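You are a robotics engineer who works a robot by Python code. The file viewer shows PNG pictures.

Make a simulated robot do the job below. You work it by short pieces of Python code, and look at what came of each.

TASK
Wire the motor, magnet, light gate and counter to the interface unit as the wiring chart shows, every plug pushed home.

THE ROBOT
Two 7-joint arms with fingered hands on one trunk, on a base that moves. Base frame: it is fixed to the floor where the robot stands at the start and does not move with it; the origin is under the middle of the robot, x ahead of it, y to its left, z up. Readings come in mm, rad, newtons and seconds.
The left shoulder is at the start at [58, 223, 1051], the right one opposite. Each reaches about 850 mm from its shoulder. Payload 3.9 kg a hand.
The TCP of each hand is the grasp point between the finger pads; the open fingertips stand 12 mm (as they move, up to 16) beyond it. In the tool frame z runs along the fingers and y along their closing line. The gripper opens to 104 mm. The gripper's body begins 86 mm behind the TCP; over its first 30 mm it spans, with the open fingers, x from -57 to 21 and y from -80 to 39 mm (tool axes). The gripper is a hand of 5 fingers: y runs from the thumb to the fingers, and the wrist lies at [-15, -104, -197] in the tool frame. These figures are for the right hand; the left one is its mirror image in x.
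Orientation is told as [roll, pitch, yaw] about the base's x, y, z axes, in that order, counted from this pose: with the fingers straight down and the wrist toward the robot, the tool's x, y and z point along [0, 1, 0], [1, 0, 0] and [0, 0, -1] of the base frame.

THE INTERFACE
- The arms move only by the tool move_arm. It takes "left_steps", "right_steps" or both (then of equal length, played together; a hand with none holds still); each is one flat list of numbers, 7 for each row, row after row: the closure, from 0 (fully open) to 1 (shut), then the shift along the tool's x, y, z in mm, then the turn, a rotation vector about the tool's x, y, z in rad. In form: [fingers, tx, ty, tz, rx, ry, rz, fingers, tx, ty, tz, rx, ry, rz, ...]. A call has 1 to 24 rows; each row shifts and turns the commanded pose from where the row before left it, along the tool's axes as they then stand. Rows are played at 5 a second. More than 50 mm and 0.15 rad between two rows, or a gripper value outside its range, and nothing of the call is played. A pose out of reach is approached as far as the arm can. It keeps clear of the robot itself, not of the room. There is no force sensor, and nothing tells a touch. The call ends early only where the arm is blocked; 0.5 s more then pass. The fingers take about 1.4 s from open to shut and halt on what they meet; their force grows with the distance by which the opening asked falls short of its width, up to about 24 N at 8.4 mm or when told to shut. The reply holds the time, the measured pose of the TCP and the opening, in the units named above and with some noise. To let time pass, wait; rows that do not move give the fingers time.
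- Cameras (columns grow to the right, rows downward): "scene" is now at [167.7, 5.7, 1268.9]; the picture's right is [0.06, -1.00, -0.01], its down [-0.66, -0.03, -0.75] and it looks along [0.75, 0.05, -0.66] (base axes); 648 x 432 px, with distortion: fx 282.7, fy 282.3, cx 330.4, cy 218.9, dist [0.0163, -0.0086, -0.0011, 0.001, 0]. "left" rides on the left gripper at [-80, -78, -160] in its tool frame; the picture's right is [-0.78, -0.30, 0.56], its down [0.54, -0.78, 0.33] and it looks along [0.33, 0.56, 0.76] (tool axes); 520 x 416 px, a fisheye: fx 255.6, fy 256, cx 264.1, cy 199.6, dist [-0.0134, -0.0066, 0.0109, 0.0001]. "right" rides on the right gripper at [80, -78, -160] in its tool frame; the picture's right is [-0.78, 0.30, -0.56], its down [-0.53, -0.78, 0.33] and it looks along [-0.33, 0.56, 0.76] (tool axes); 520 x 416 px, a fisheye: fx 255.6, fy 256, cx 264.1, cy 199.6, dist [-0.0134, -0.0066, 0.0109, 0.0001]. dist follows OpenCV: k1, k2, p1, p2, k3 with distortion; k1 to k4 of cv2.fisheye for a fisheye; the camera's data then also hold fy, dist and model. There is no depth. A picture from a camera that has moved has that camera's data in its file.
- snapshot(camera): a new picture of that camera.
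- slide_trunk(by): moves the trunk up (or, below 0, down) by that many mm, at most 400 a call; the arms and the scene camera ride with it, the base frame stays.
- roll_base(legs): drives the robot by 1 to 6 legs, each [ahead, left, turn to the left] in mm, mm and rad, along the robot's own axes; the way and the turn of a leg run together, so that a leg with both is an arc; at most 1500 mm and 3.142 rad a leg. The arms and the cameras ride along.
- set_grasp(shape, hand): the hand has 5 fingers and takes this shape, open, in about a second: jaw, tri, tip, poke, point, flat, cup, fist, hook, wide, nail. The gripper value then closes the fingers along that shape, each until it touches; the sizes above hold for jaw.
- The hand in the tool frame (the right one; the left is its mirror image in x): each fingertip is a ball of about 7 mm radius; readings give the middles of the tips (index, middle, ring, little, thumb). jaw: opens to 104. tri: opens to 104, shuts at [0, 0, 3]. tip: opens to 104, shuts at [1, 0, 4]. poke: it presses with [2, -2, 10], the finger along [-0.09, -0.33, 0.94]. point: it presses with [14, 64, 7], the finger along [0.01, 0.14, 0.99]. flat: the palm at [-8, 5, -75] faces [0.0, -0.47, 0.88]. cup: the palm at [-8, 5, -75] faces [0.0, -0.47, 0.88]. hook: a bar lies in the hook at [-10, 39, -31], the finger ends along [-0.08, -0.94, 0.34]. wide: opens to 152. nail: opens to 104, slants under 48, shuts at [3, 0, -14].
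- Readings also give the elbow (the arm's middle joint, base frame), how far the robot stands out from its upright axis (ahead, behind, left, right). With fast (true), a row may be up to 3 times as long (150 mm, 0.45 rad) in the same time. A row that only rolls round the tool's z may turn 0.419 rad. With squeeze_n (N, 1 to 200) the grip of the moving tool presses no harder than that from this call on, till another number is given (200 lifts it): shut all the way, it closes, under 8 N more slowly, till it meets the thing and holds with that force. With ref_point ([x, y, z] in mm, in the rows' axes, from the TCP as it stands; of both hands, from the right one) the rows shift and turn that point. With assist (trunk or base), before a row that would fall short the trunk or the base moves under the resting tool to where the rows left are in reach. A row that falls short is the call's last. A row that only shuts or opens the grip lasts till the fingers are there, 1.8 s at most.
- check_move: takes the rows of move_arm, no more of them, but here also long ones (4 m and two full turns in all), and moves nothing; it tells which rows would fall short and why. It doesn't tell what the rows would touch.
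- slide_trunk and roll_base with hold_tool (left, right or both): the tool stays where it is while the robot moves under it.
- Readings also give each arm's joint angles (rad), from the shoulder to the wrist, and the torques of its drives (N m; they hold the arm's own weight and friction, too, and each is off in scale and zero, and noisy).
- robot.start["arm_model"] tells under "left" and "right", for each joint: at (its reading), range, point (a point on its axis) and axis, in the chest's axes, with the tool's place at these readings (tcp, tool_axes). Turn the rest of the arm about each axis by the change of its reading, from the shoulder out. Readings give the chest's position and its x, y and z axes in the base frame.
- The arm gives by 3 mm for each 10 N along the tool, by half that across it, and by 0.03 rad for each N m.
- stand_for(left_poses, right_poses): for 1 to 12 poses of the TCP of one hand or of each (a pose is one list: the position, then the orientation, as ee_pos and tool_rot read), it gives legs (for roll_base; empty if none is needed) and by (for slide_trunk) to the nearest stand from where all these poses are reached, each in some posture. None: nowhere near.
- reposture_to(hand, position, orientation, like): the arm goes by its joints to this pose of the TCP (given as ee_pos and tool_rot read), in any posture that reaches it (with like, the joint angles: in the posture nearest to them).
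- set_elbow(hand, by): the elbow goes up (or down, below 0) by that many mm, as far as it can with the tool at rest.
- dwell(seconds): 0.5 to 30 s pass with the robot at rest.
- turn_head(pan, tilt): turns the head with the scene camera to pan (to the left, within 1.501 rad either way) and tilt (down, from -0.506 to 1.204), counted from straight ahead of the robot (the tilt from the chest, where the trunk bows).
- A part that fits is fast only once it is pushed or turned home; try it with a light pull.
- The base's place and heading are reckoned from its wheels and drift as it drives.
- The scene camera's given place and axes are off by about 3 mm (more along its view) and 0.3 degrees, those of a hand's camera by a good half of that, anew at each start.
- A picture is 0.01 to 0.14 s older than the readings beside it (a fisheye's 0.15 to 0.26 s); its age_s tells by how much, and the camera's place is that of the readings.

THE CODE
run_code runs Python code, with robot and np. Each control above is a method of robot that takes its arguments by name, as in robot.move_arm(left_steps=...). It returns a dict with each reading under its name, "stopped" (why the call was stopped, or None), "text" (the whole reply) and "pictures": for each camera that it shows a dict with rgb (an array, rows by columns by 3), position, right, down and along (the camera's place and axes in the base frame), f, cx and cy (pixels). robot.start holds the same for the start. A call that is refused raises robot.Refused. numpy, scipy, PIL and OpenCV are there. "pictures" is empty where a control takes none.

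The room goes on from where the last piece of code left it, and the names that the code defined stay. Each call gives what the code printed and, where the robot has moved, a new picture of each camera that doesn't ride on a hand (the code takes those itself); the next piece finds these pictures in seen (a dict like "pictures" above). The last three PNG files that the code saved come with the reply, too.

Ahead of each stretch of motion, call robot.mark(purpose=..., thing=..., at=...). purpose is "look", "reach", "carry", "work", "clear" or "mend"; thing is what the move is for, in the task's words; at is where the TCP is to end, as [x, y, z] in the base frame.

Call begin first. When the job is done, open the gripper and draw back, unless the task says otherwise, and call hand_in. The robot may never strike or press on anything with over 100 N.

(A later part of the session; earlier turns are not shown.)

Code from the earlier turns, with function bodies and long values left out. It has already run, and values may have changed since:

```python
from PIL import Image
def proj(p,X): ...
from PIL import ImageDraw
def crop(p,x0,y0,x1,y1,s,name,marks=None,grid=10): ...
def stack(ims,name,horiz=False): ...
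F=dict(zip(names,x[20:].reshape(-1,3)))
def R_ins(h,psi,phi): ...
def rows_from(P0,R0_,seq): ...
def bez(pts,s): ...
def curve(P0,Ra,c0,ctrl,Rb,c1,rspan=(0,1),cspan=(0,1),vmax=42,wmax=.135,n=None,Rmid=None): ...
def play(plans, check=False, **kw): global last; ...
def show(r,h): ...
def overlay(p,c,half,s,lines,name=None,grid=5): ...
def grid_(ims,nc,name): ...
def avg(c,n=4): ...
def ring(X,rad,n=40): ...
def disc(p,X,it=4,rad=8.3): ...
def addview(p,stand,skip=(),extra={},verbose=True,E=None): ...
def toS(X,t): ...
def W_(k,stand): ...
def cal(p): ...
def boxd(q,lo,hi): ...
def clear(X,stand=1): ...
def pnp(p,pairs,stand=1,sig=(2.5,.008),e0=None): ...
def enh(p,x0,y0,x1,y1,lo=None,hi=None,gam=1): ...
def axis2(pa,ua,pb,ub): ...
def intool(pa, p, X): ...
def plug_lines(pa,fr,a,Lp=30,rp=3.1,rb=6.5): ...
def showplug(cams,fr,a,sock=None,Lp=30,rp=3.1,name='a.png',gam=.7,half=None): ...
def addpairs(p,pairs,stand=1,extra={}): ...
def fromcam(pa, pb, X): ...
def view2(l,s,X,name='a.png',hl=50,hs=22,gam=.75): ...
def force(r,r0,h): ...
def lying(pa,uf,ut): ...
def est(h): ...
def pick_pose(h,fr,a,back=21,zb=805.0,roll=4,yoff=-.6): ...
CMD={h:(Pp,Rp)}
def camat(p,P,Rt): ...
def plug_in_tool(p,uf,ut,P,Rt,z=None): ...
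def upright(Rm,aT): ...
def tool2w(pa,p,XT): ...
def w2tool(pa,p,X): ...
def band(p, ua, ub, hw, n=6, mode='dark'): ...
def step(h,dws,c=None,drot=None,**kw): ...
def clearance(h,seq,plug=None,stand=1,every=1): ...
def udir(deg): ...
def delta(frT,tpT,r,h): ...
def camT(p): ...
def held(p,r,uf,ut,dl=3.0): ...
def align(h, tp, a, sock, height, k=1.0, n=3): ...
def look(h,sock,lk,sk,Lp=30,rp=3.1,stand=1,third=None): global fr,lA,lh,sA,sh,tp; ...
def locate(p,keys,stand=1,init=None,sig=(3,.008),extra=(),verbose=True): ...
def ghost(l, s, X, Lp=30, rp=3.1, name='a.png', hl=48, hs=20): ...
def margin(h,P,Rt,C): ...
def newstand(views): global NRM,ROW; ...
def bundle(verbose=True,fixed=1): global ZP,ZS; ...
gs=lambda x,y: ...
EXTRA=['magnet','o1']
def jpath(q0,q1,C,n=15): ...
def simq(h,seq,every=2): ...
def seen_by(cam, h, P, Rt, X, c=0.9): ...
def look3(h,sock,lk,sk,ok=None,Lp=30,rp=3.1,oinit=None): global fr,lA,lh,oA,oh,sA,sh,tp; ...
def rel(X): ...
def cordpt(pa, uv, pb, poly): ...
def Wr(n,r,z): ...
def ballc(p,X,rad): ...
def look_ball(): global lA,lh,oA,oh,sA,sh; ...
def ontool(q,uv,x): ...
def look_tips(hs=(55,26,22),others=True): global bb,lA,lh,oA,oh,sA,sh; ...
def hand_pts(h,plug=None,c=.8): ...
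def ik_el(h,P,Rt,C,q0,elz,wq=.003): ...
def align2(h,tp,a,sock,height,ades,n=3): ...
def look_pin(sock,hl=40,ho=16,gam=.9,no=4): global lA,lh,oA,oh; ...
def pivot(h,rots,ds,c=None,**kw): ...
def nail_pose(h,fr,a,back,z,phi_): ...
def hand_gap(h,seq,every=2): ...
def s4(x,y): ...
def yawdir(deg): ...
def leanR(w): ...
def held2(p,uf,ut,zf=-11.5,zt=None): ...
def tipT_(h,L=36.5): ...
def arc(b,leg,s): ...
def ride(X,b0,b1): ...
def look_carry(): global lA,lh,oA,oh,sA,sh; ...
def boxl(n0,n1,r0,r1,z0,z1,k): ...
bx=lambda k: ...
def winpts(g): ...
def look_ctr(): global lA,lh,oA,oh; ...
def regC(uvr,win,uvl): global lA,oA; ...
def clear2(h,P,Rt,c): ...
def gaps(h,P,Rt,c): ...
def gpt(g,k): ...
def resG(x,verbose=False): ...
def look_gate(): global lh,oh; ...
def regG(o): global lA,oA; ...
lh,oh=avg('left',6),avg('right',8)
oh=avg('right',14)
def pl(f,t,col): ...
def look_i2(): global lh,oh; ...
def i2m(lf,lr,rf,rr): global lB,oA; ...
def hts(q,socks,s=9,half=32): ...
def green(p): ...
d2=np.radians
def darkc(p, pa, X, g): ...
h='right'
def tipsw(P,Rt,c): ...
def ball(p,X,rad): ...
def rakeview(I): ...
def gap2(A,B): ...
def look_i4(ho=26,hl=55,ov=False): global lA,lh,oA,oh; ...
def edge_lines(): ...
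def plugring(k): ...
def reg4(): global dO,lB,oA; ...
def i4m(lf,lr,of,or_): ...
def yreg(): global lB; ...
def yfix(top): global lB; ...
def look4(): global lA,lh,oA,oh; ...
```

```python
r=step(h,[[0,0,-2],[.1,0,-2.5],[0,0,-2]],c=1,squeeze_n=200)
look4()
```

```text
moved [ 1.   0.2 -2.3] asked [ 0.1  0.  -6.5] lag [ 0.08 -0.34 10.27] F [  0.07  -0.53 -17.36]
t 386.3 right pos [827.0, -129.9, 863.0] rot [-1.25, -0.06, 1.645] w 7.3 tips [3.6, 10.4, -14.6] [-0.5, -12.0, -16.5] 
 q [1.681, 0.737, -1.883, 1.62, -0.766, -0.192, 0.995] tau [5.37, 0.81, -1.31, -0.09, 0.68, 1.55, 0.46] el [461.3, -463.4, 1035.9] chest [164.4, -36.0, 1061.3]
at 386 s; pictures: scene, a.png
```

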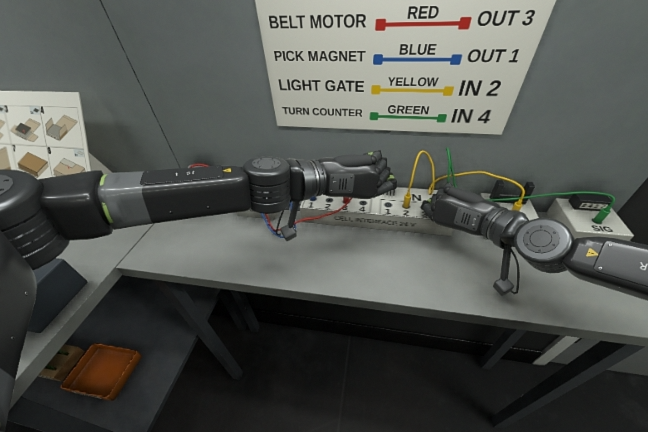

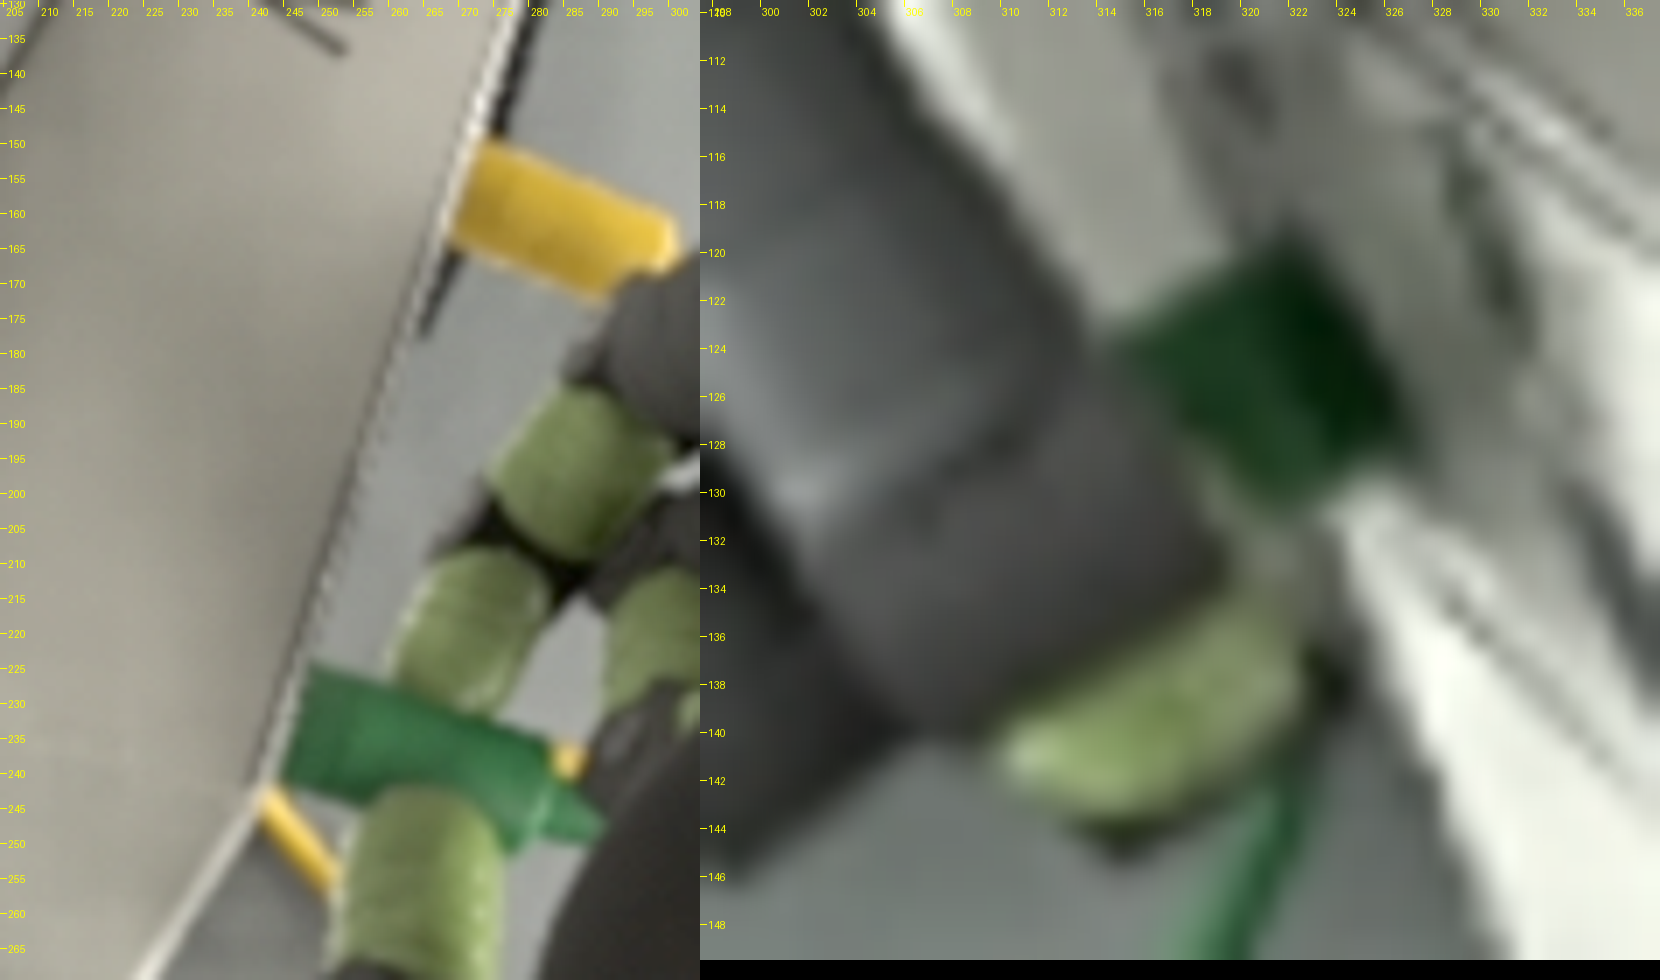

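```python
lh0,oh0=lh,oh
r=step(h,[[0,0,-1.3],[0,0,-1.2]],c=1,squeeze_n=200)
look4()
stack([crop(enh(p,225,135,310,265,gam=.7),225,135,310,265,6,None,grid=5) for p in (lh0,lh)]+[crop(enh(p,310,112,340,142,gam=.8),310,112,340,142,15,None,grid=2) for p in (oh0,oh)],'a.png',True)
```

```text
moved [-0.4 -0.6 -0.4] asked [ 0.   0.  -2.5] lag [-0.32 -0.94 12.37] F [  6.92   3.85 -20.63]
t 386.9 right pos [826.6, -130.5, 862.6] rot [-1.253, -0.061, 1.645] w 7.3 tips [3.6, 10.4, -14.6] [-1.3, -11.3, -15.4] 
 q [1.672, 0.735, -1.876, 1.614, -0.771, -0.19, 0.995] tau [4.43, -0.64, -1.15, -1.16, 0.57, 1.66, 0.53] el [460.7, -461.4, 1036.8] chest [163.9, -36.2, 1061.3]
at 387 s; pictures: scene, a.png
```

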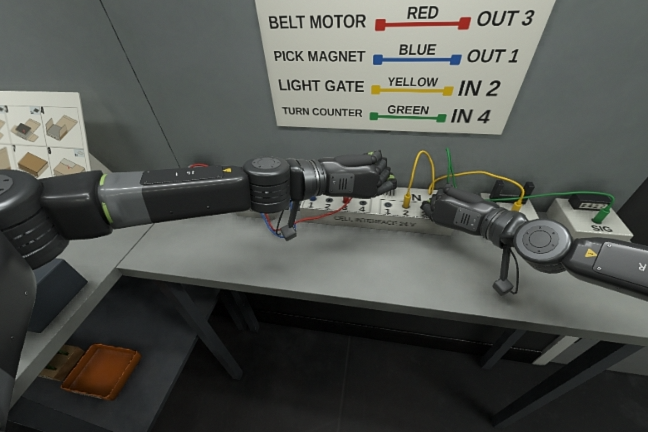

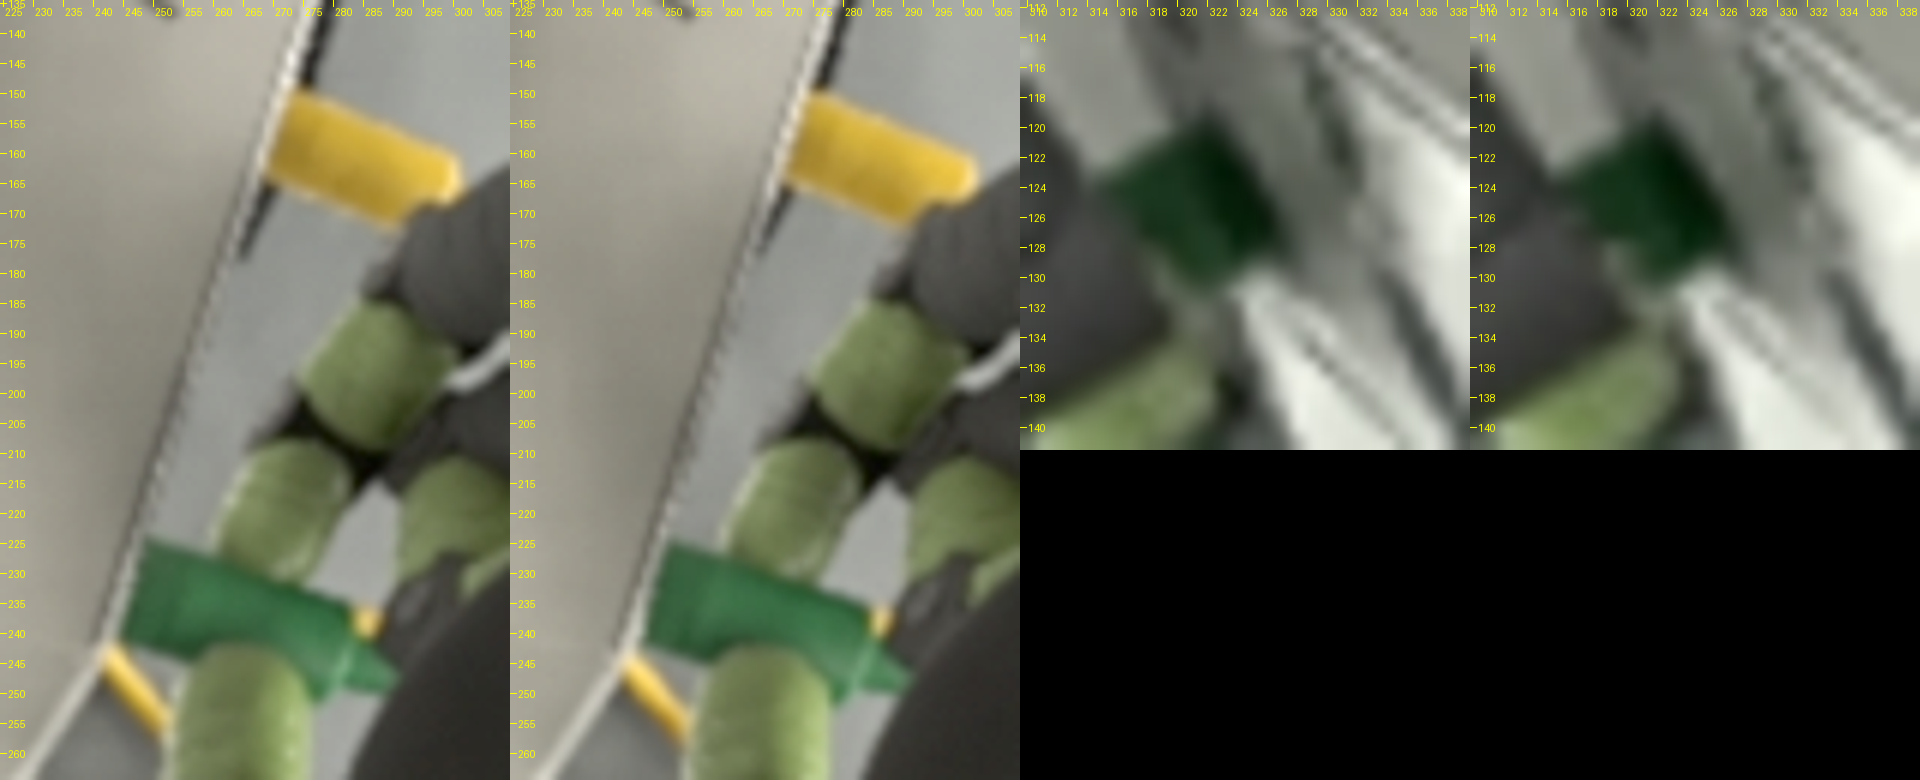

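```python
robot.mark(purpose='work',thing='light pull on the green plug in IN 4',at=[float(x) for x in CMD[h][0]+[-1,0,17.5]])
r=step(h,[[-.4,0,4],[-.4,0,4],[-.2,0,2.5]],c=1,squeeze_n=200)
r=step(h,[[0,0,2.3],[0,0,2.5],[0,0,2.2]],c=1,squeeze_n=5)
lh0,oh0=lh,oh;look4()
stack([crop(enh(p,225,135,310,265,gam=.7),225,135,310,265,6,None,grid=5) for p in (lh0,lh)]+[crop(enh(p,310,112,340,142,gam=.8),310,112,340,142,15,None,grid=2) for p in (oh0,oh)],'a.png',True)
```

```text
moved [-0.6  1.4  1. ] asked [-1.   0.  10.5] lag [0.08 0.46 2.87] F [-0.02 -1.08 -6.45]
t 387.8 right pos [826.0, -129.1, 863.6] rot [-1.245, -0.057, 1.647] w 6.9 tips [3.6, 10.4, -14.6] [-0.4, -12.5, -15.7] 
 q [1.702, 0.738, -1.902, 1.628, -0.744, -0.192, 0.988] tau [12.67, 0.57, 3.77, 0.1, 0.22, -0.24, 0.22] el [463.7, -463.6, 1042.1] chest [166.3, -35.9, 1062.0]
moved [-0.9 -1.3  2.4] asked [0. 0. 7.] lag [-0.82 -0.84 -1.73] F [ 0.68 -0.77  3.98]
t 388.8 right pos [825.1, -130.4, 866.0] rot [-1.242, -0.054, 1.647] w 6.6 tips [2.9, 9.8, -12.4] [2.3, -13.2, -15.4] 
 q [1.719, 0.742, -1.918, 1.642, -0.728, -0.199, 0.979] tau [19.03, 0.58, 9.36, -0.2, -0.46, -1.81, -0.08] el [459.8, -466.3, 1045.4] chest [167.4, -35.6, 1060.6]
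at 389 s; pictures: scene, a.png
```

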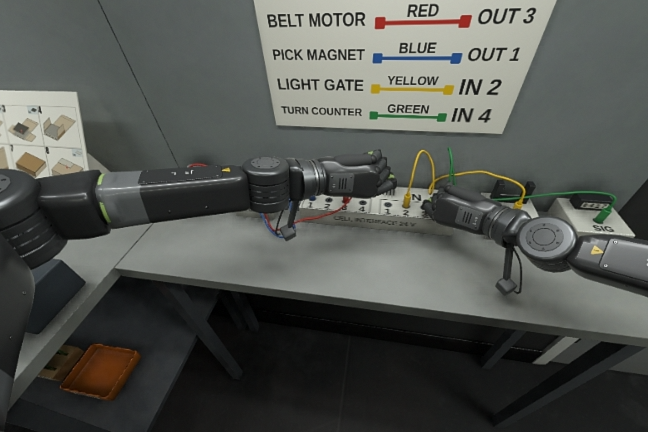

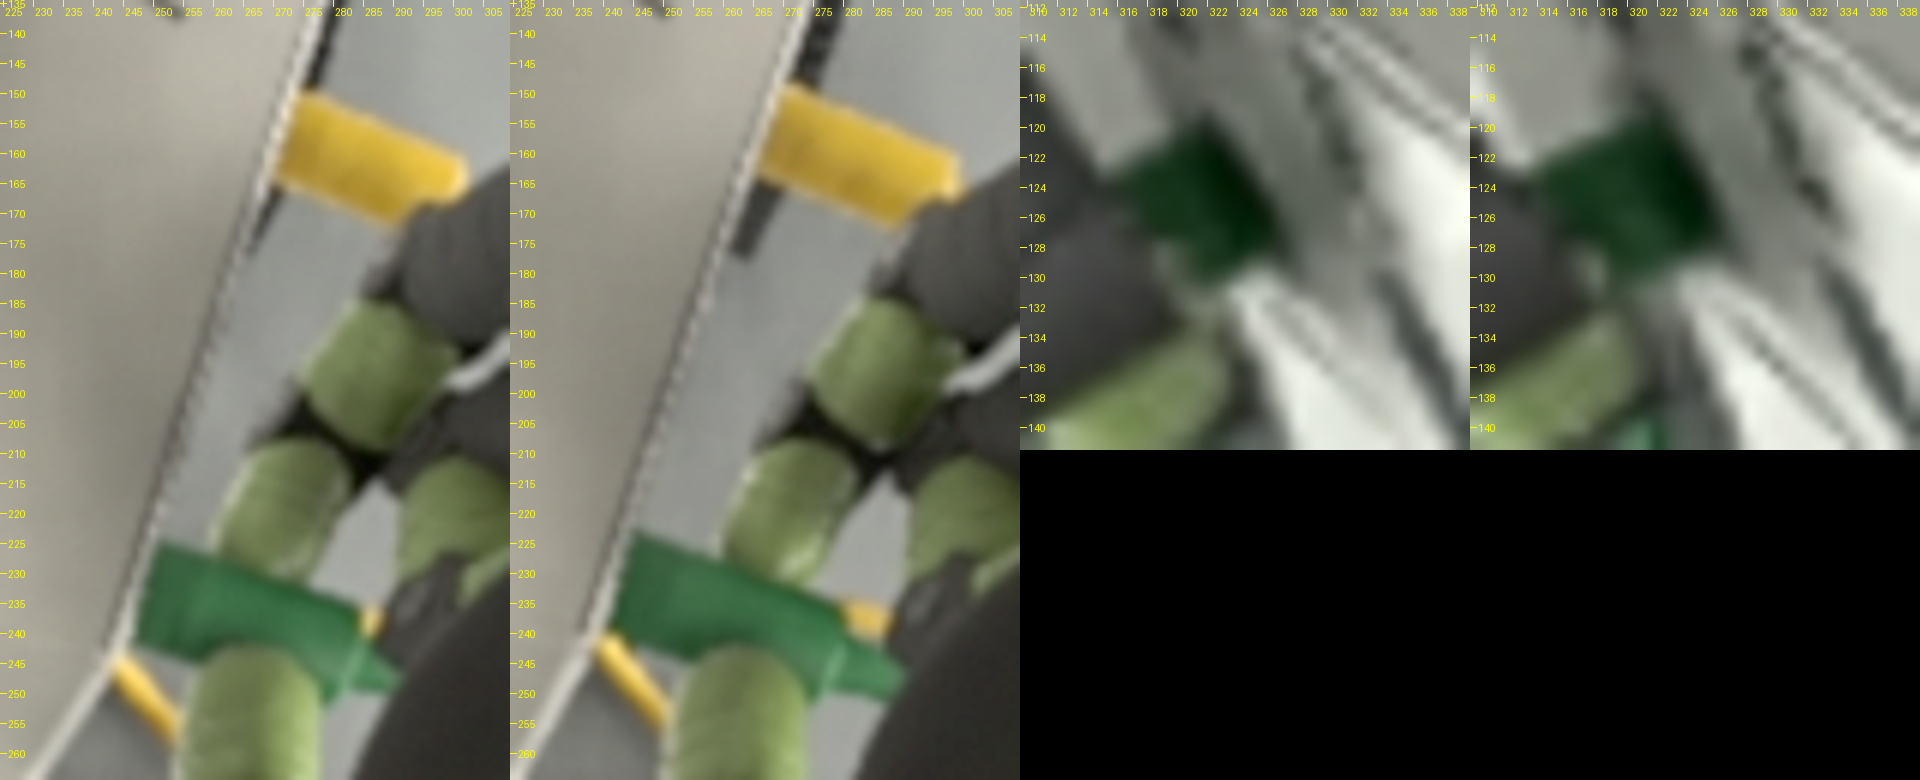

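```python
EXTRA.append('i4')
P0,Ra=CMD['right'];Pa=P0+[-.7,0,-1];PR1=np.array([625,-200,935.]);RR1=R_ins('right',d2(12),d2(72))
sR=[(Pa,Ra,.78),(Pa,Ra,.78)]+curve(Pa,Ra,.78,[Pa-Ra[:,2]*70,Pa-Ra[:,2]*130+[0,-5,10],PR1],RR1,0.,rspan=(.4,1),cspan=(.35,1),n=9)
PL0,RL0=CMD['left'];PL1=np.array([605,130,945.]);RL1=R_ins('left',d2(-15),d2(75))
sL=curve(PL0,RL0,.74,[PL0+[-70,15,0],PL1],RL1,0.,cspan=(.35,1),n=11)
clearance('right',sR);clearance('left',sL,every=2);print([gap2(A,B)[0] for A,B in zip(sR,sL)])
print(play({'right':(P0,Ra,sR),'left':(PL0,RL0,sL)},check=True))
print(np.linalg.norm(rows_from(P0,Ra,sR)[:,1:4],axis=1))
```

```text
0 [ 825. -130.  867.] 0.78 [(-0.9, 'dipM', 'plugi4'), (3.7, 'dipR', 'plugi4'), (3.9, 'tipT', 'plugi4')]
1 [ 825. -130.  867.] 0.78 [(-0.9, 'dipM', 'plugi4'), (3.7, 'dipR', 'plugi4'), (3.9, 'tipT', 'plugi4')]
2 [ 812. -131.  871.] 0.78 [(7.3, 'tipI', 'plugi4'), (8.1, 'tipT', 'plugi4'), (12.0, 'dipM', 'plugi4')]
3 [ 784. -135.  882.] 0.78 [(26.0, 'cam', 'table'), (28.4, 'tipT', 'iface'), (29.4, 'ipT', 'iface')]
4 [ 756. -140.  893.] 0.77 [(40.9, 'cam', 'table'), (51.4, 'tipT', 'iface'), (52.1, 'ipT', 'iface')]
5 [ 729. -147.  903.] 0.6 [(62.0, 'cam', 'table'), (79.0, 'tipT', 'iface'), (79.7, 'ipT', 'gate')]
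6 [ 702. -157.  913.] 0.43 [(84.9, 'cam', 'table'), (102.4, 'ipT', 'table'), (104.9, 'tipT', 'table')]
7 [ 676. -169.  922.] 0.28 [(108.0, 'cam', 'table'), (111.6, 'ipT', 'table'), (113.8, 'tipT', 'table')]
8 [ 650. -184.  929.] 0.13 [(119.4, 'ipT', 'table'), (121.4, 'tipT', 'table'), (122.3, 'tipI', 'table')]
9 [ 632. -195.  933.] 0.04 [(124.0, 'ipT', 'table'), (125.9, 'tipT', 'table'), (126.4, 'tipI', 'table')]
10 [ 625. -200.  935.] 0.0 [(125.8, 'ipT', 'table'), (127.6, 'tipT', 'table'), (128.0, 'tipI', 'table')]
0 [777.  23. 952.] 0.74 [(51.3, 'ipT', 'plugo3'), (59.9, 'tipT', 'plugo3'), (70.2, 'mcpT', 'plugo3')]
2 [735.  39. 951.] 0.74 [(74.6, 'ipT', 'plugo3'), (81.0, 'cam', 'table'), (81.8, 'tipT', 'plugo3')]
4 [696.  62. 950.] 0.5 [(87.2, 'cam', 'table'), (106.0, 'ipT', 'plugo1'), (111.4, 'tipT', 'plugo3')]
6 [658.  88. 948.] 0.28 [(102.7, 'cam', 'table'), (134.0, 'ipT', 'plugo1'), (139.7, 'tipT', 'table')]
8 [622. 116. 946.] 0.09 [(123.7, 'cam', 'table'), (136.0, 'ipT', 'table'), (137.8, 'tipT', 'table')]
10 [605. 130. 945.] 0.0 [(135.0, 'ipT', 'table'), (135.4, 'cam', 'table'), (136.8, 'tipT', 'table')]
[91, 106, 118, 123, 131, 142, 159, 182, 209, 229, 239]
every row is in reach
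left fingertips at the last pose, as now bent (base frame): [[586.0, 112.0, 947.0], [564.0, 144.0, 965.0], [562.0, 148.0, 983.0], [559.0, 150.0, 996.0], [597.0, 154.0, 947.0]]
right fingertips at the last pose, as now bent (base frame): [[609.0, -194.0, 936.0], [572.0, -215.0, 960.0], [571.0, -216.0, 979.0], [570.0, -217.0, 992.0], [612.0, -217.0, 937.0]]
[ 1.22  0.   13.65 30.33 30.33 30.33 30.33 30.33 30.33 21.23  9.1 ]
at 389 s; pictures: scene
```

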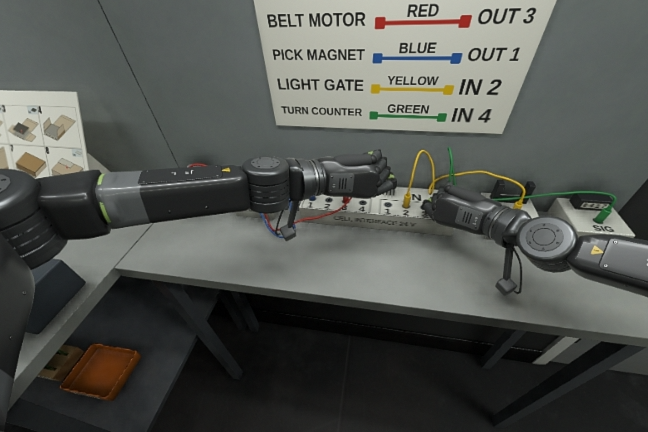

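```python
robot.mark(purpose='clear',thing='green plug in IN 4',at=[float(x) for x in PR1])
r=play({'right':(P0,Ra,sR),'left':(PL0,RL0,sL)});CMD['right']=(PR1,RR1);CMD['left']=(PL1,RL1);show(r,'right');show(r,'left')
sc=avg('scene',10);ll=avg('left',8);rr=avg('right',8)
stack([crop(enh(sc,160,130,410,260,gam=.85),160,130,410,260,7,None,grid=0),crop(enh(sc,390,130,640,260,gam=.85),390,130,640,260,7,None,grid=0)],'a.png')
stack([Image.fromarray(ll['rgb']).resize((936,749),Image.BICUBIC),Image.fromarray(rr['rgb']).resize((936,749),Image.BICUBIC)],'b.png',True)
```

```text
t 392.1 right pos [623.4, -199.9, 935.0] rot [-1.256, 0.001, 1.778] w 95.3 tips [-0.2, 53.5, 4.4] [0.5, -59.5, 3.0] 
 q [2.426, 1.309, -2.508, 2.37, -0.483, -0.131, 0.637] tau [7.82, -7.02, 5.46, 0.22, -0.09, -0.68, 0.11] el [291.0, -571.4, 1101.2] chest [164.9, -36.4, 1059.5]
t 392.1 left pos [604.7, 129.2, 945.8] rot [1.313, -0.001, -1.835] w 97.1 tips [-0.1, 57.1, 3.3] [0.1, -59.3, 1.0] 
 q [2.196, 1.421, -2.239, 2.398, 0.211, -0.037, -0.161] tau [6.87, -3.24, 3.25, 0.39, 0.09, 0.23, -0.14] el [263.2, 508.8, 1070.9] chest [164.9, -36.4, 1059.5]
at 398 s; pictures: scene, a.png, b.png
```

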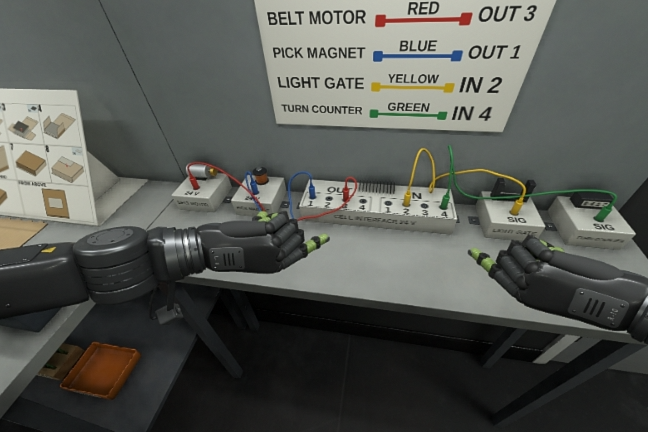

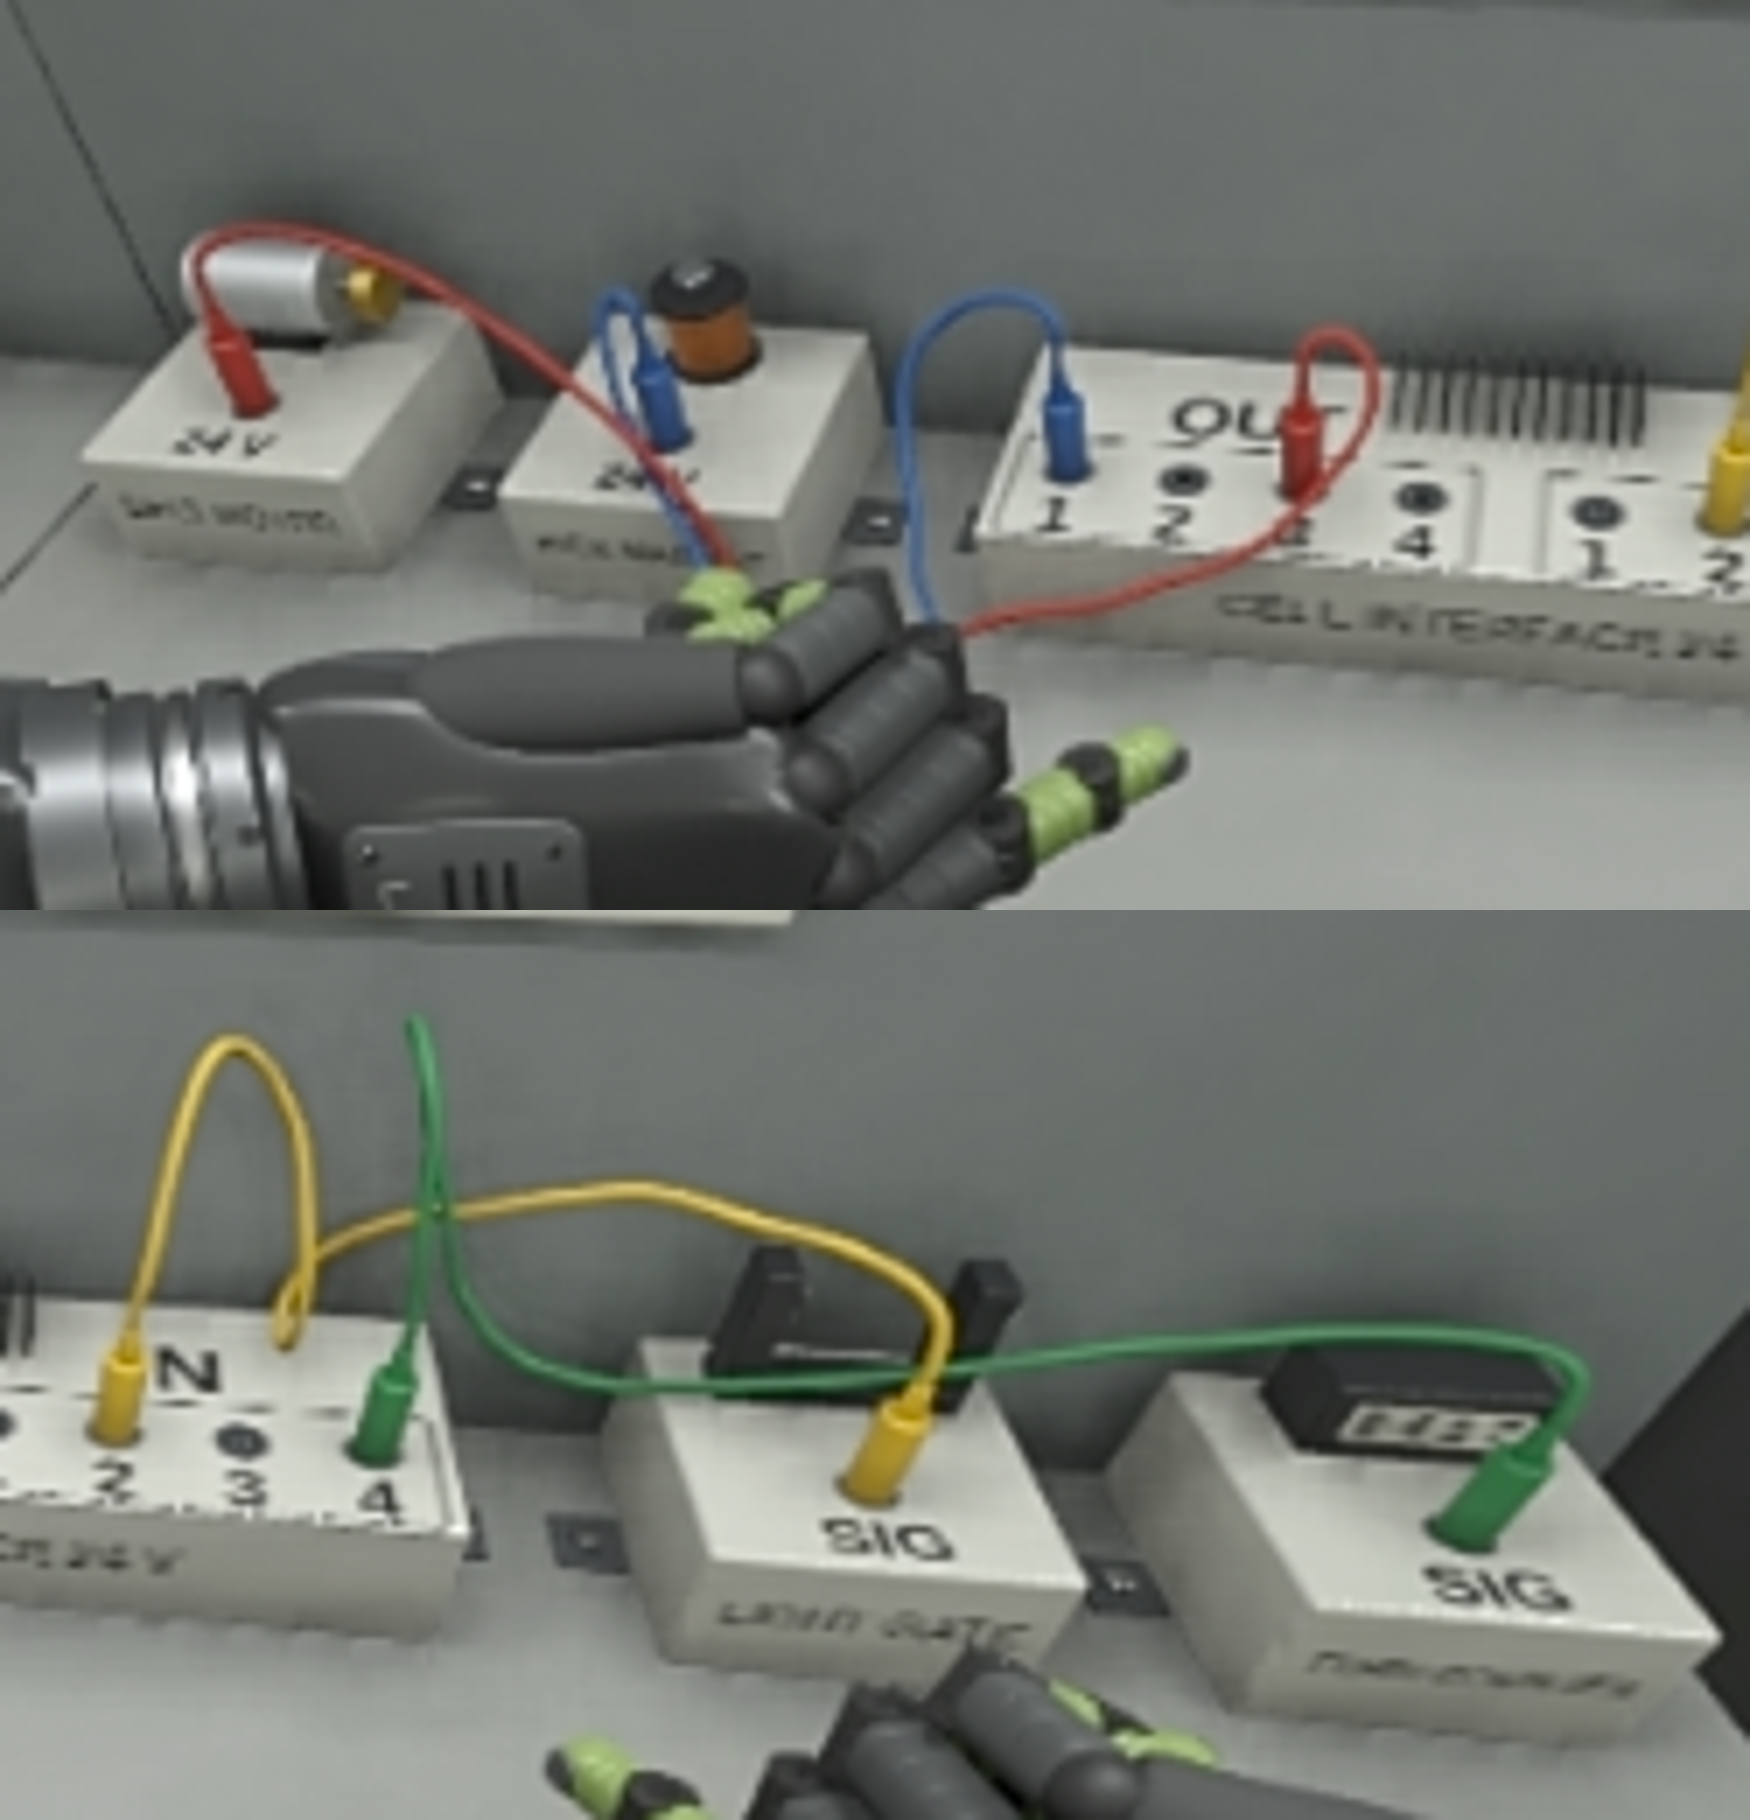

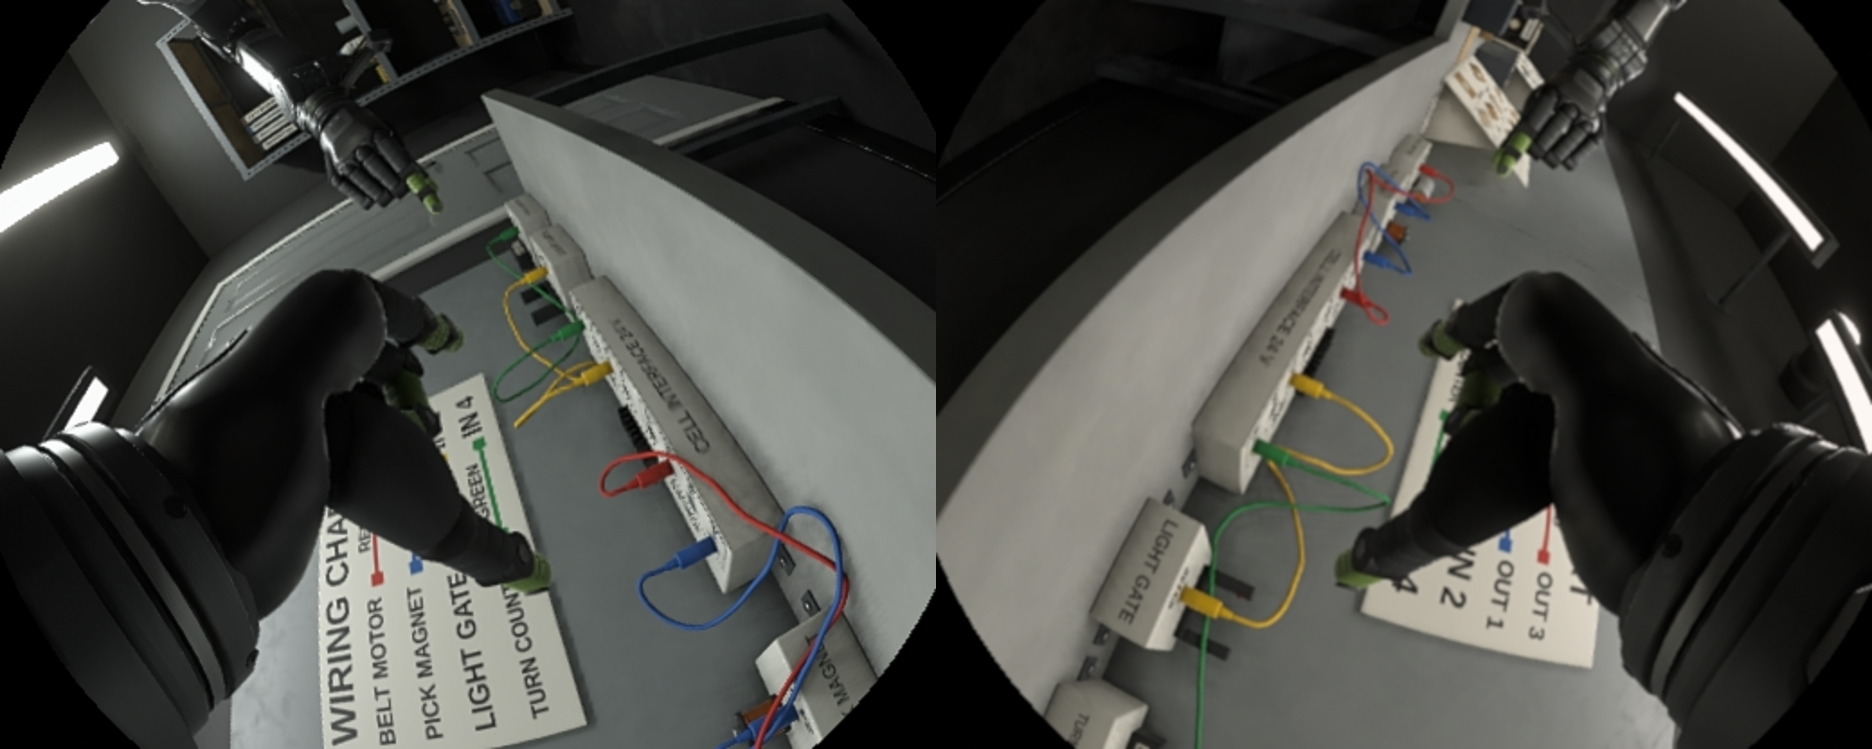

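```python
sA,_=locate(sc,['o2','o4','i1','i3']);lA,rA=cal(ll),cal(rr)
def tile(q,k,sz=470):
    X=F[k];c=proj(q,X+[0,0,14])[0];s_=np.linalg.norm(proj(q,X+[0,0,30])[0]-proj(q,X)[0]);hf=int(max(s_*.95,10))+2
    x0,y0=int(round(c[0]))-hf,int(round(c[1]))-hf
    im=overlay(enh(q,max(0,x0),max(0,y0),x0+2*hf,y0+2*hf,gam=.8),c,hf,max(1,sz//(2*hf)),[(ring(X+[0,0,30],6.2),(255,0,255))],grid=0)
    ImageDraw.Draw(im).text((4,4),k+' '+q['cam'],fill=(255,255,255));return im.resize((sz,sz))
ks=['motor','magnet','o1','o3','i2','i4','gate','counter']
def sheet(T,name):
    o=Image.new('RGB',(470*4,940))
    for i,t in enumerate(T): o.paste(t,(470*(i%4),470*(i//4)))
    o.save(name)
sheet([tile(sA,k) for k in ks],'a.png')
sheet([tile(q,k) for q,k in zip([rA,rA,lA,lA,rA,rA,rA,lA],ks)],'b.png')
```

```text
scene d [ 0.1  -0.14  0.6   0.5  -0.52 -0.21] {'o2': [-0.0, -0.0], 'o4': [0.0, 0.1], 'i1': [-0.0, -0.1], 'i3': [-0.0, -0.0]}
at 398 s; pictures: a.png, b.png
```

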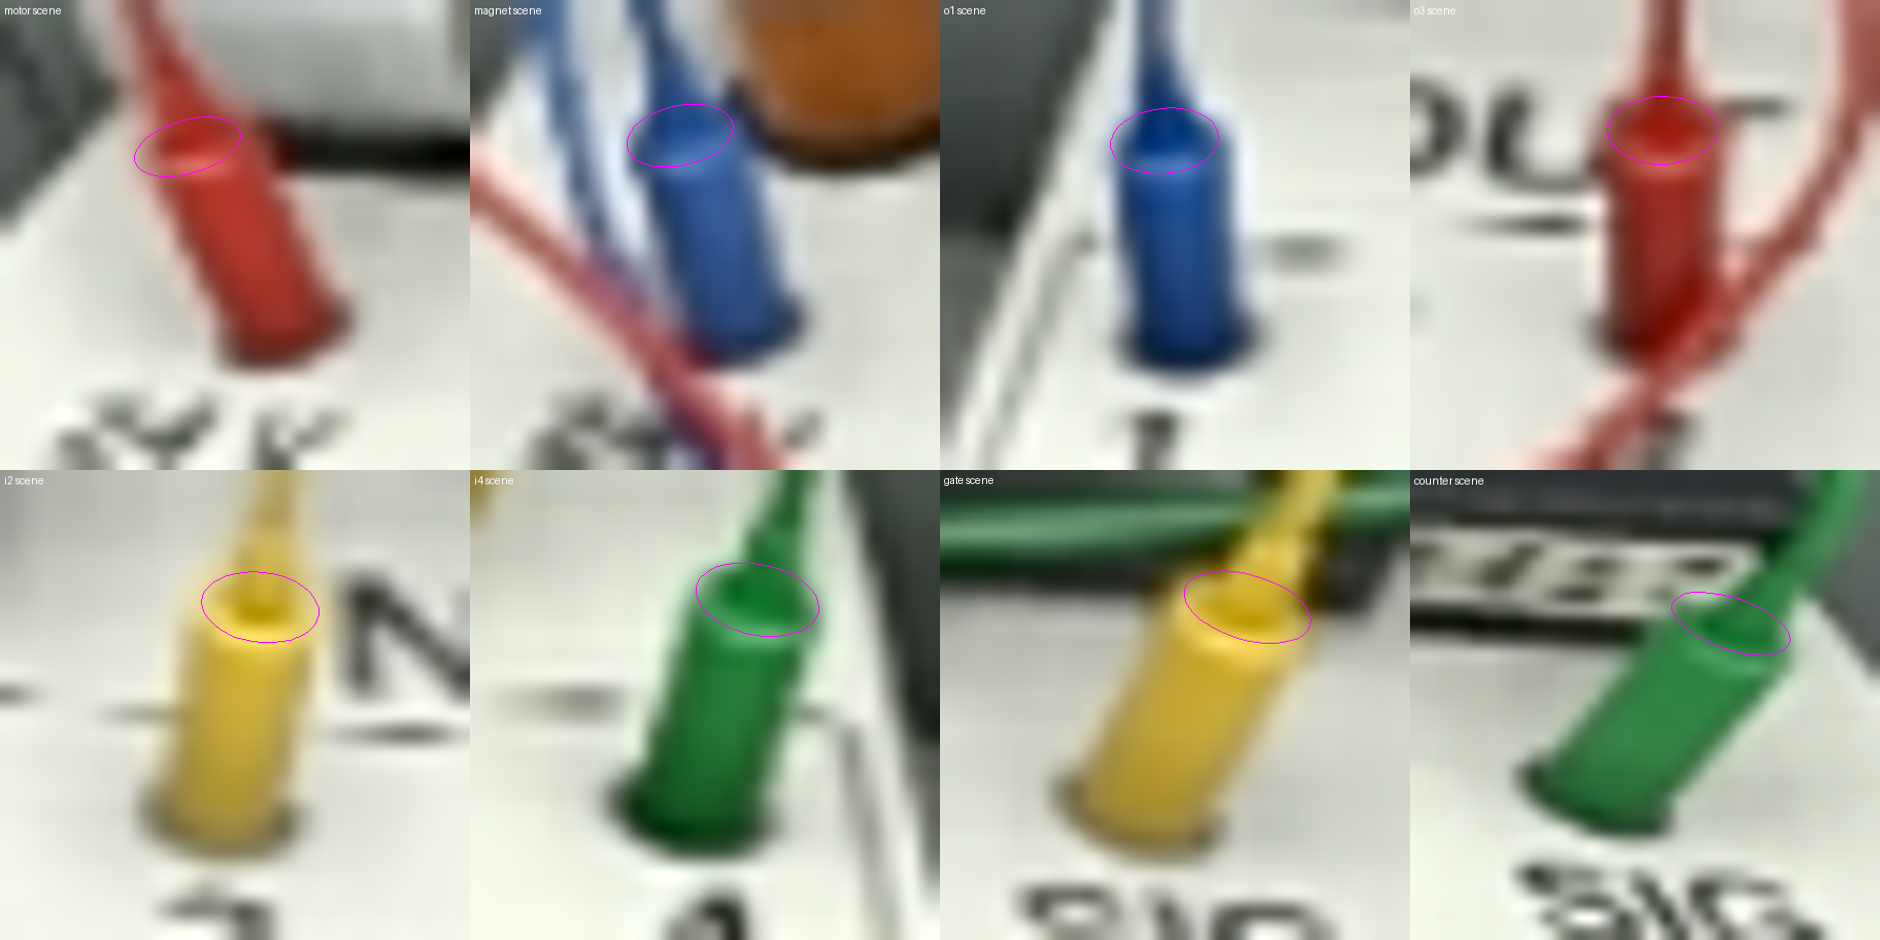

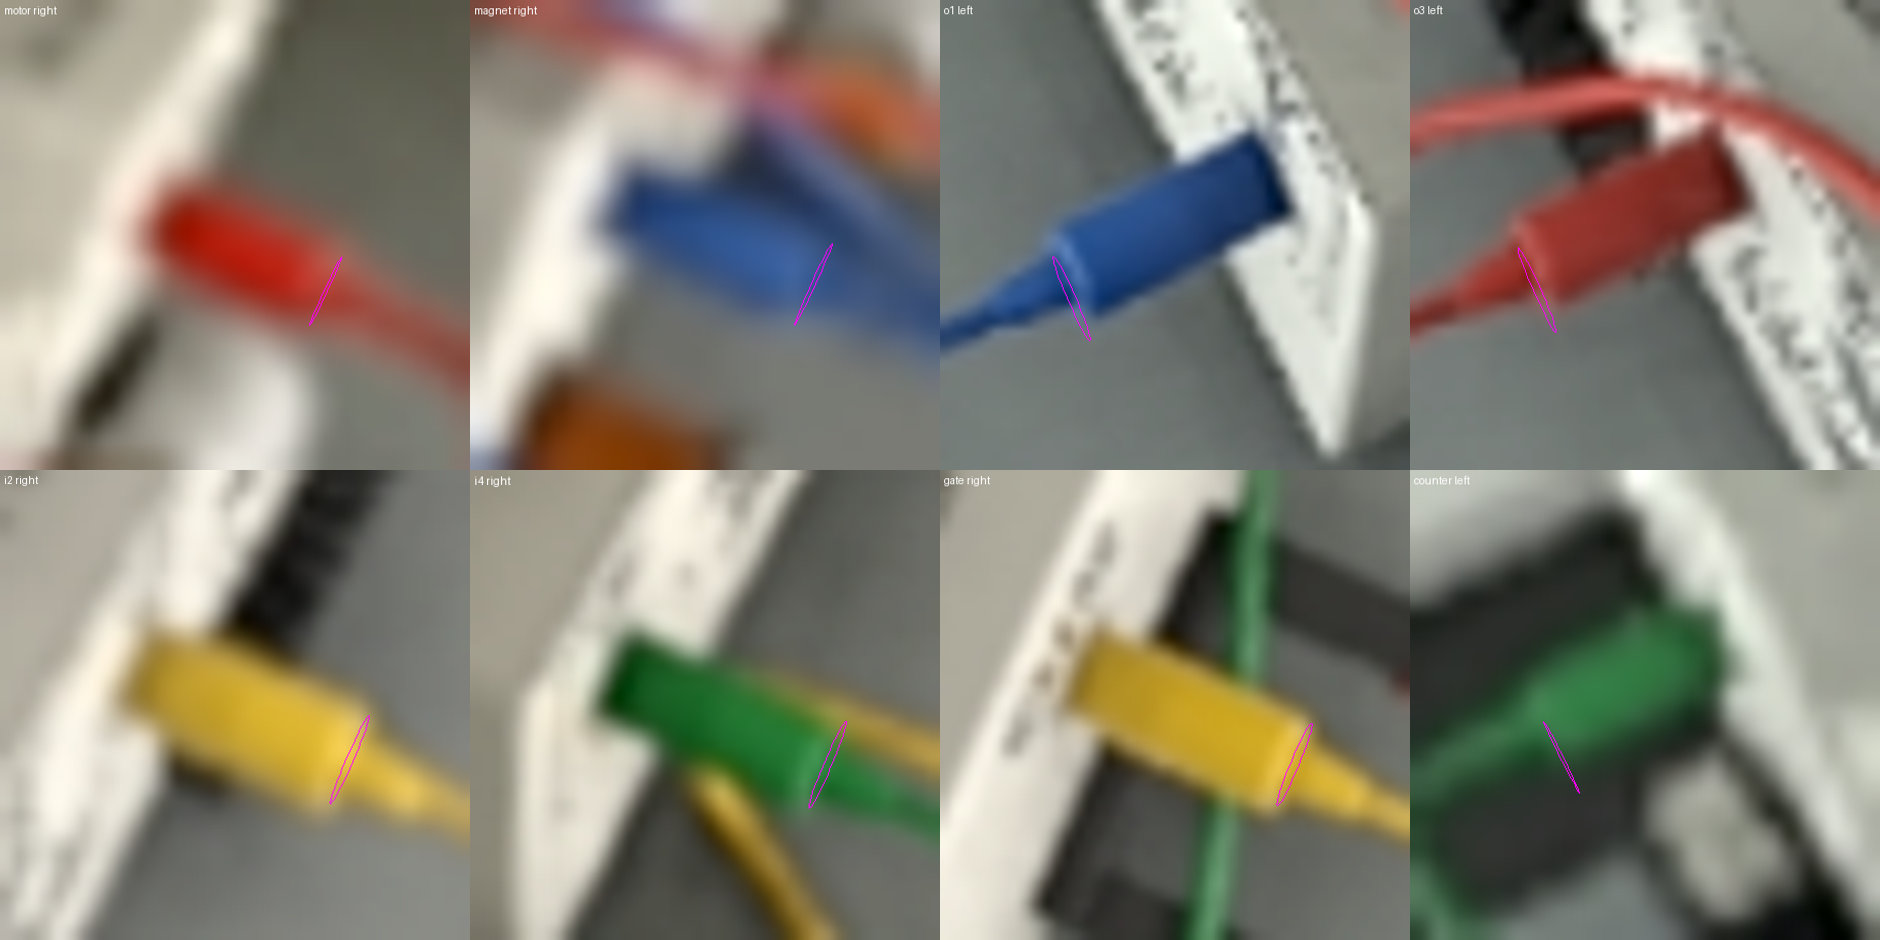

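Request:
hand_in()

```text
Handed in.
```

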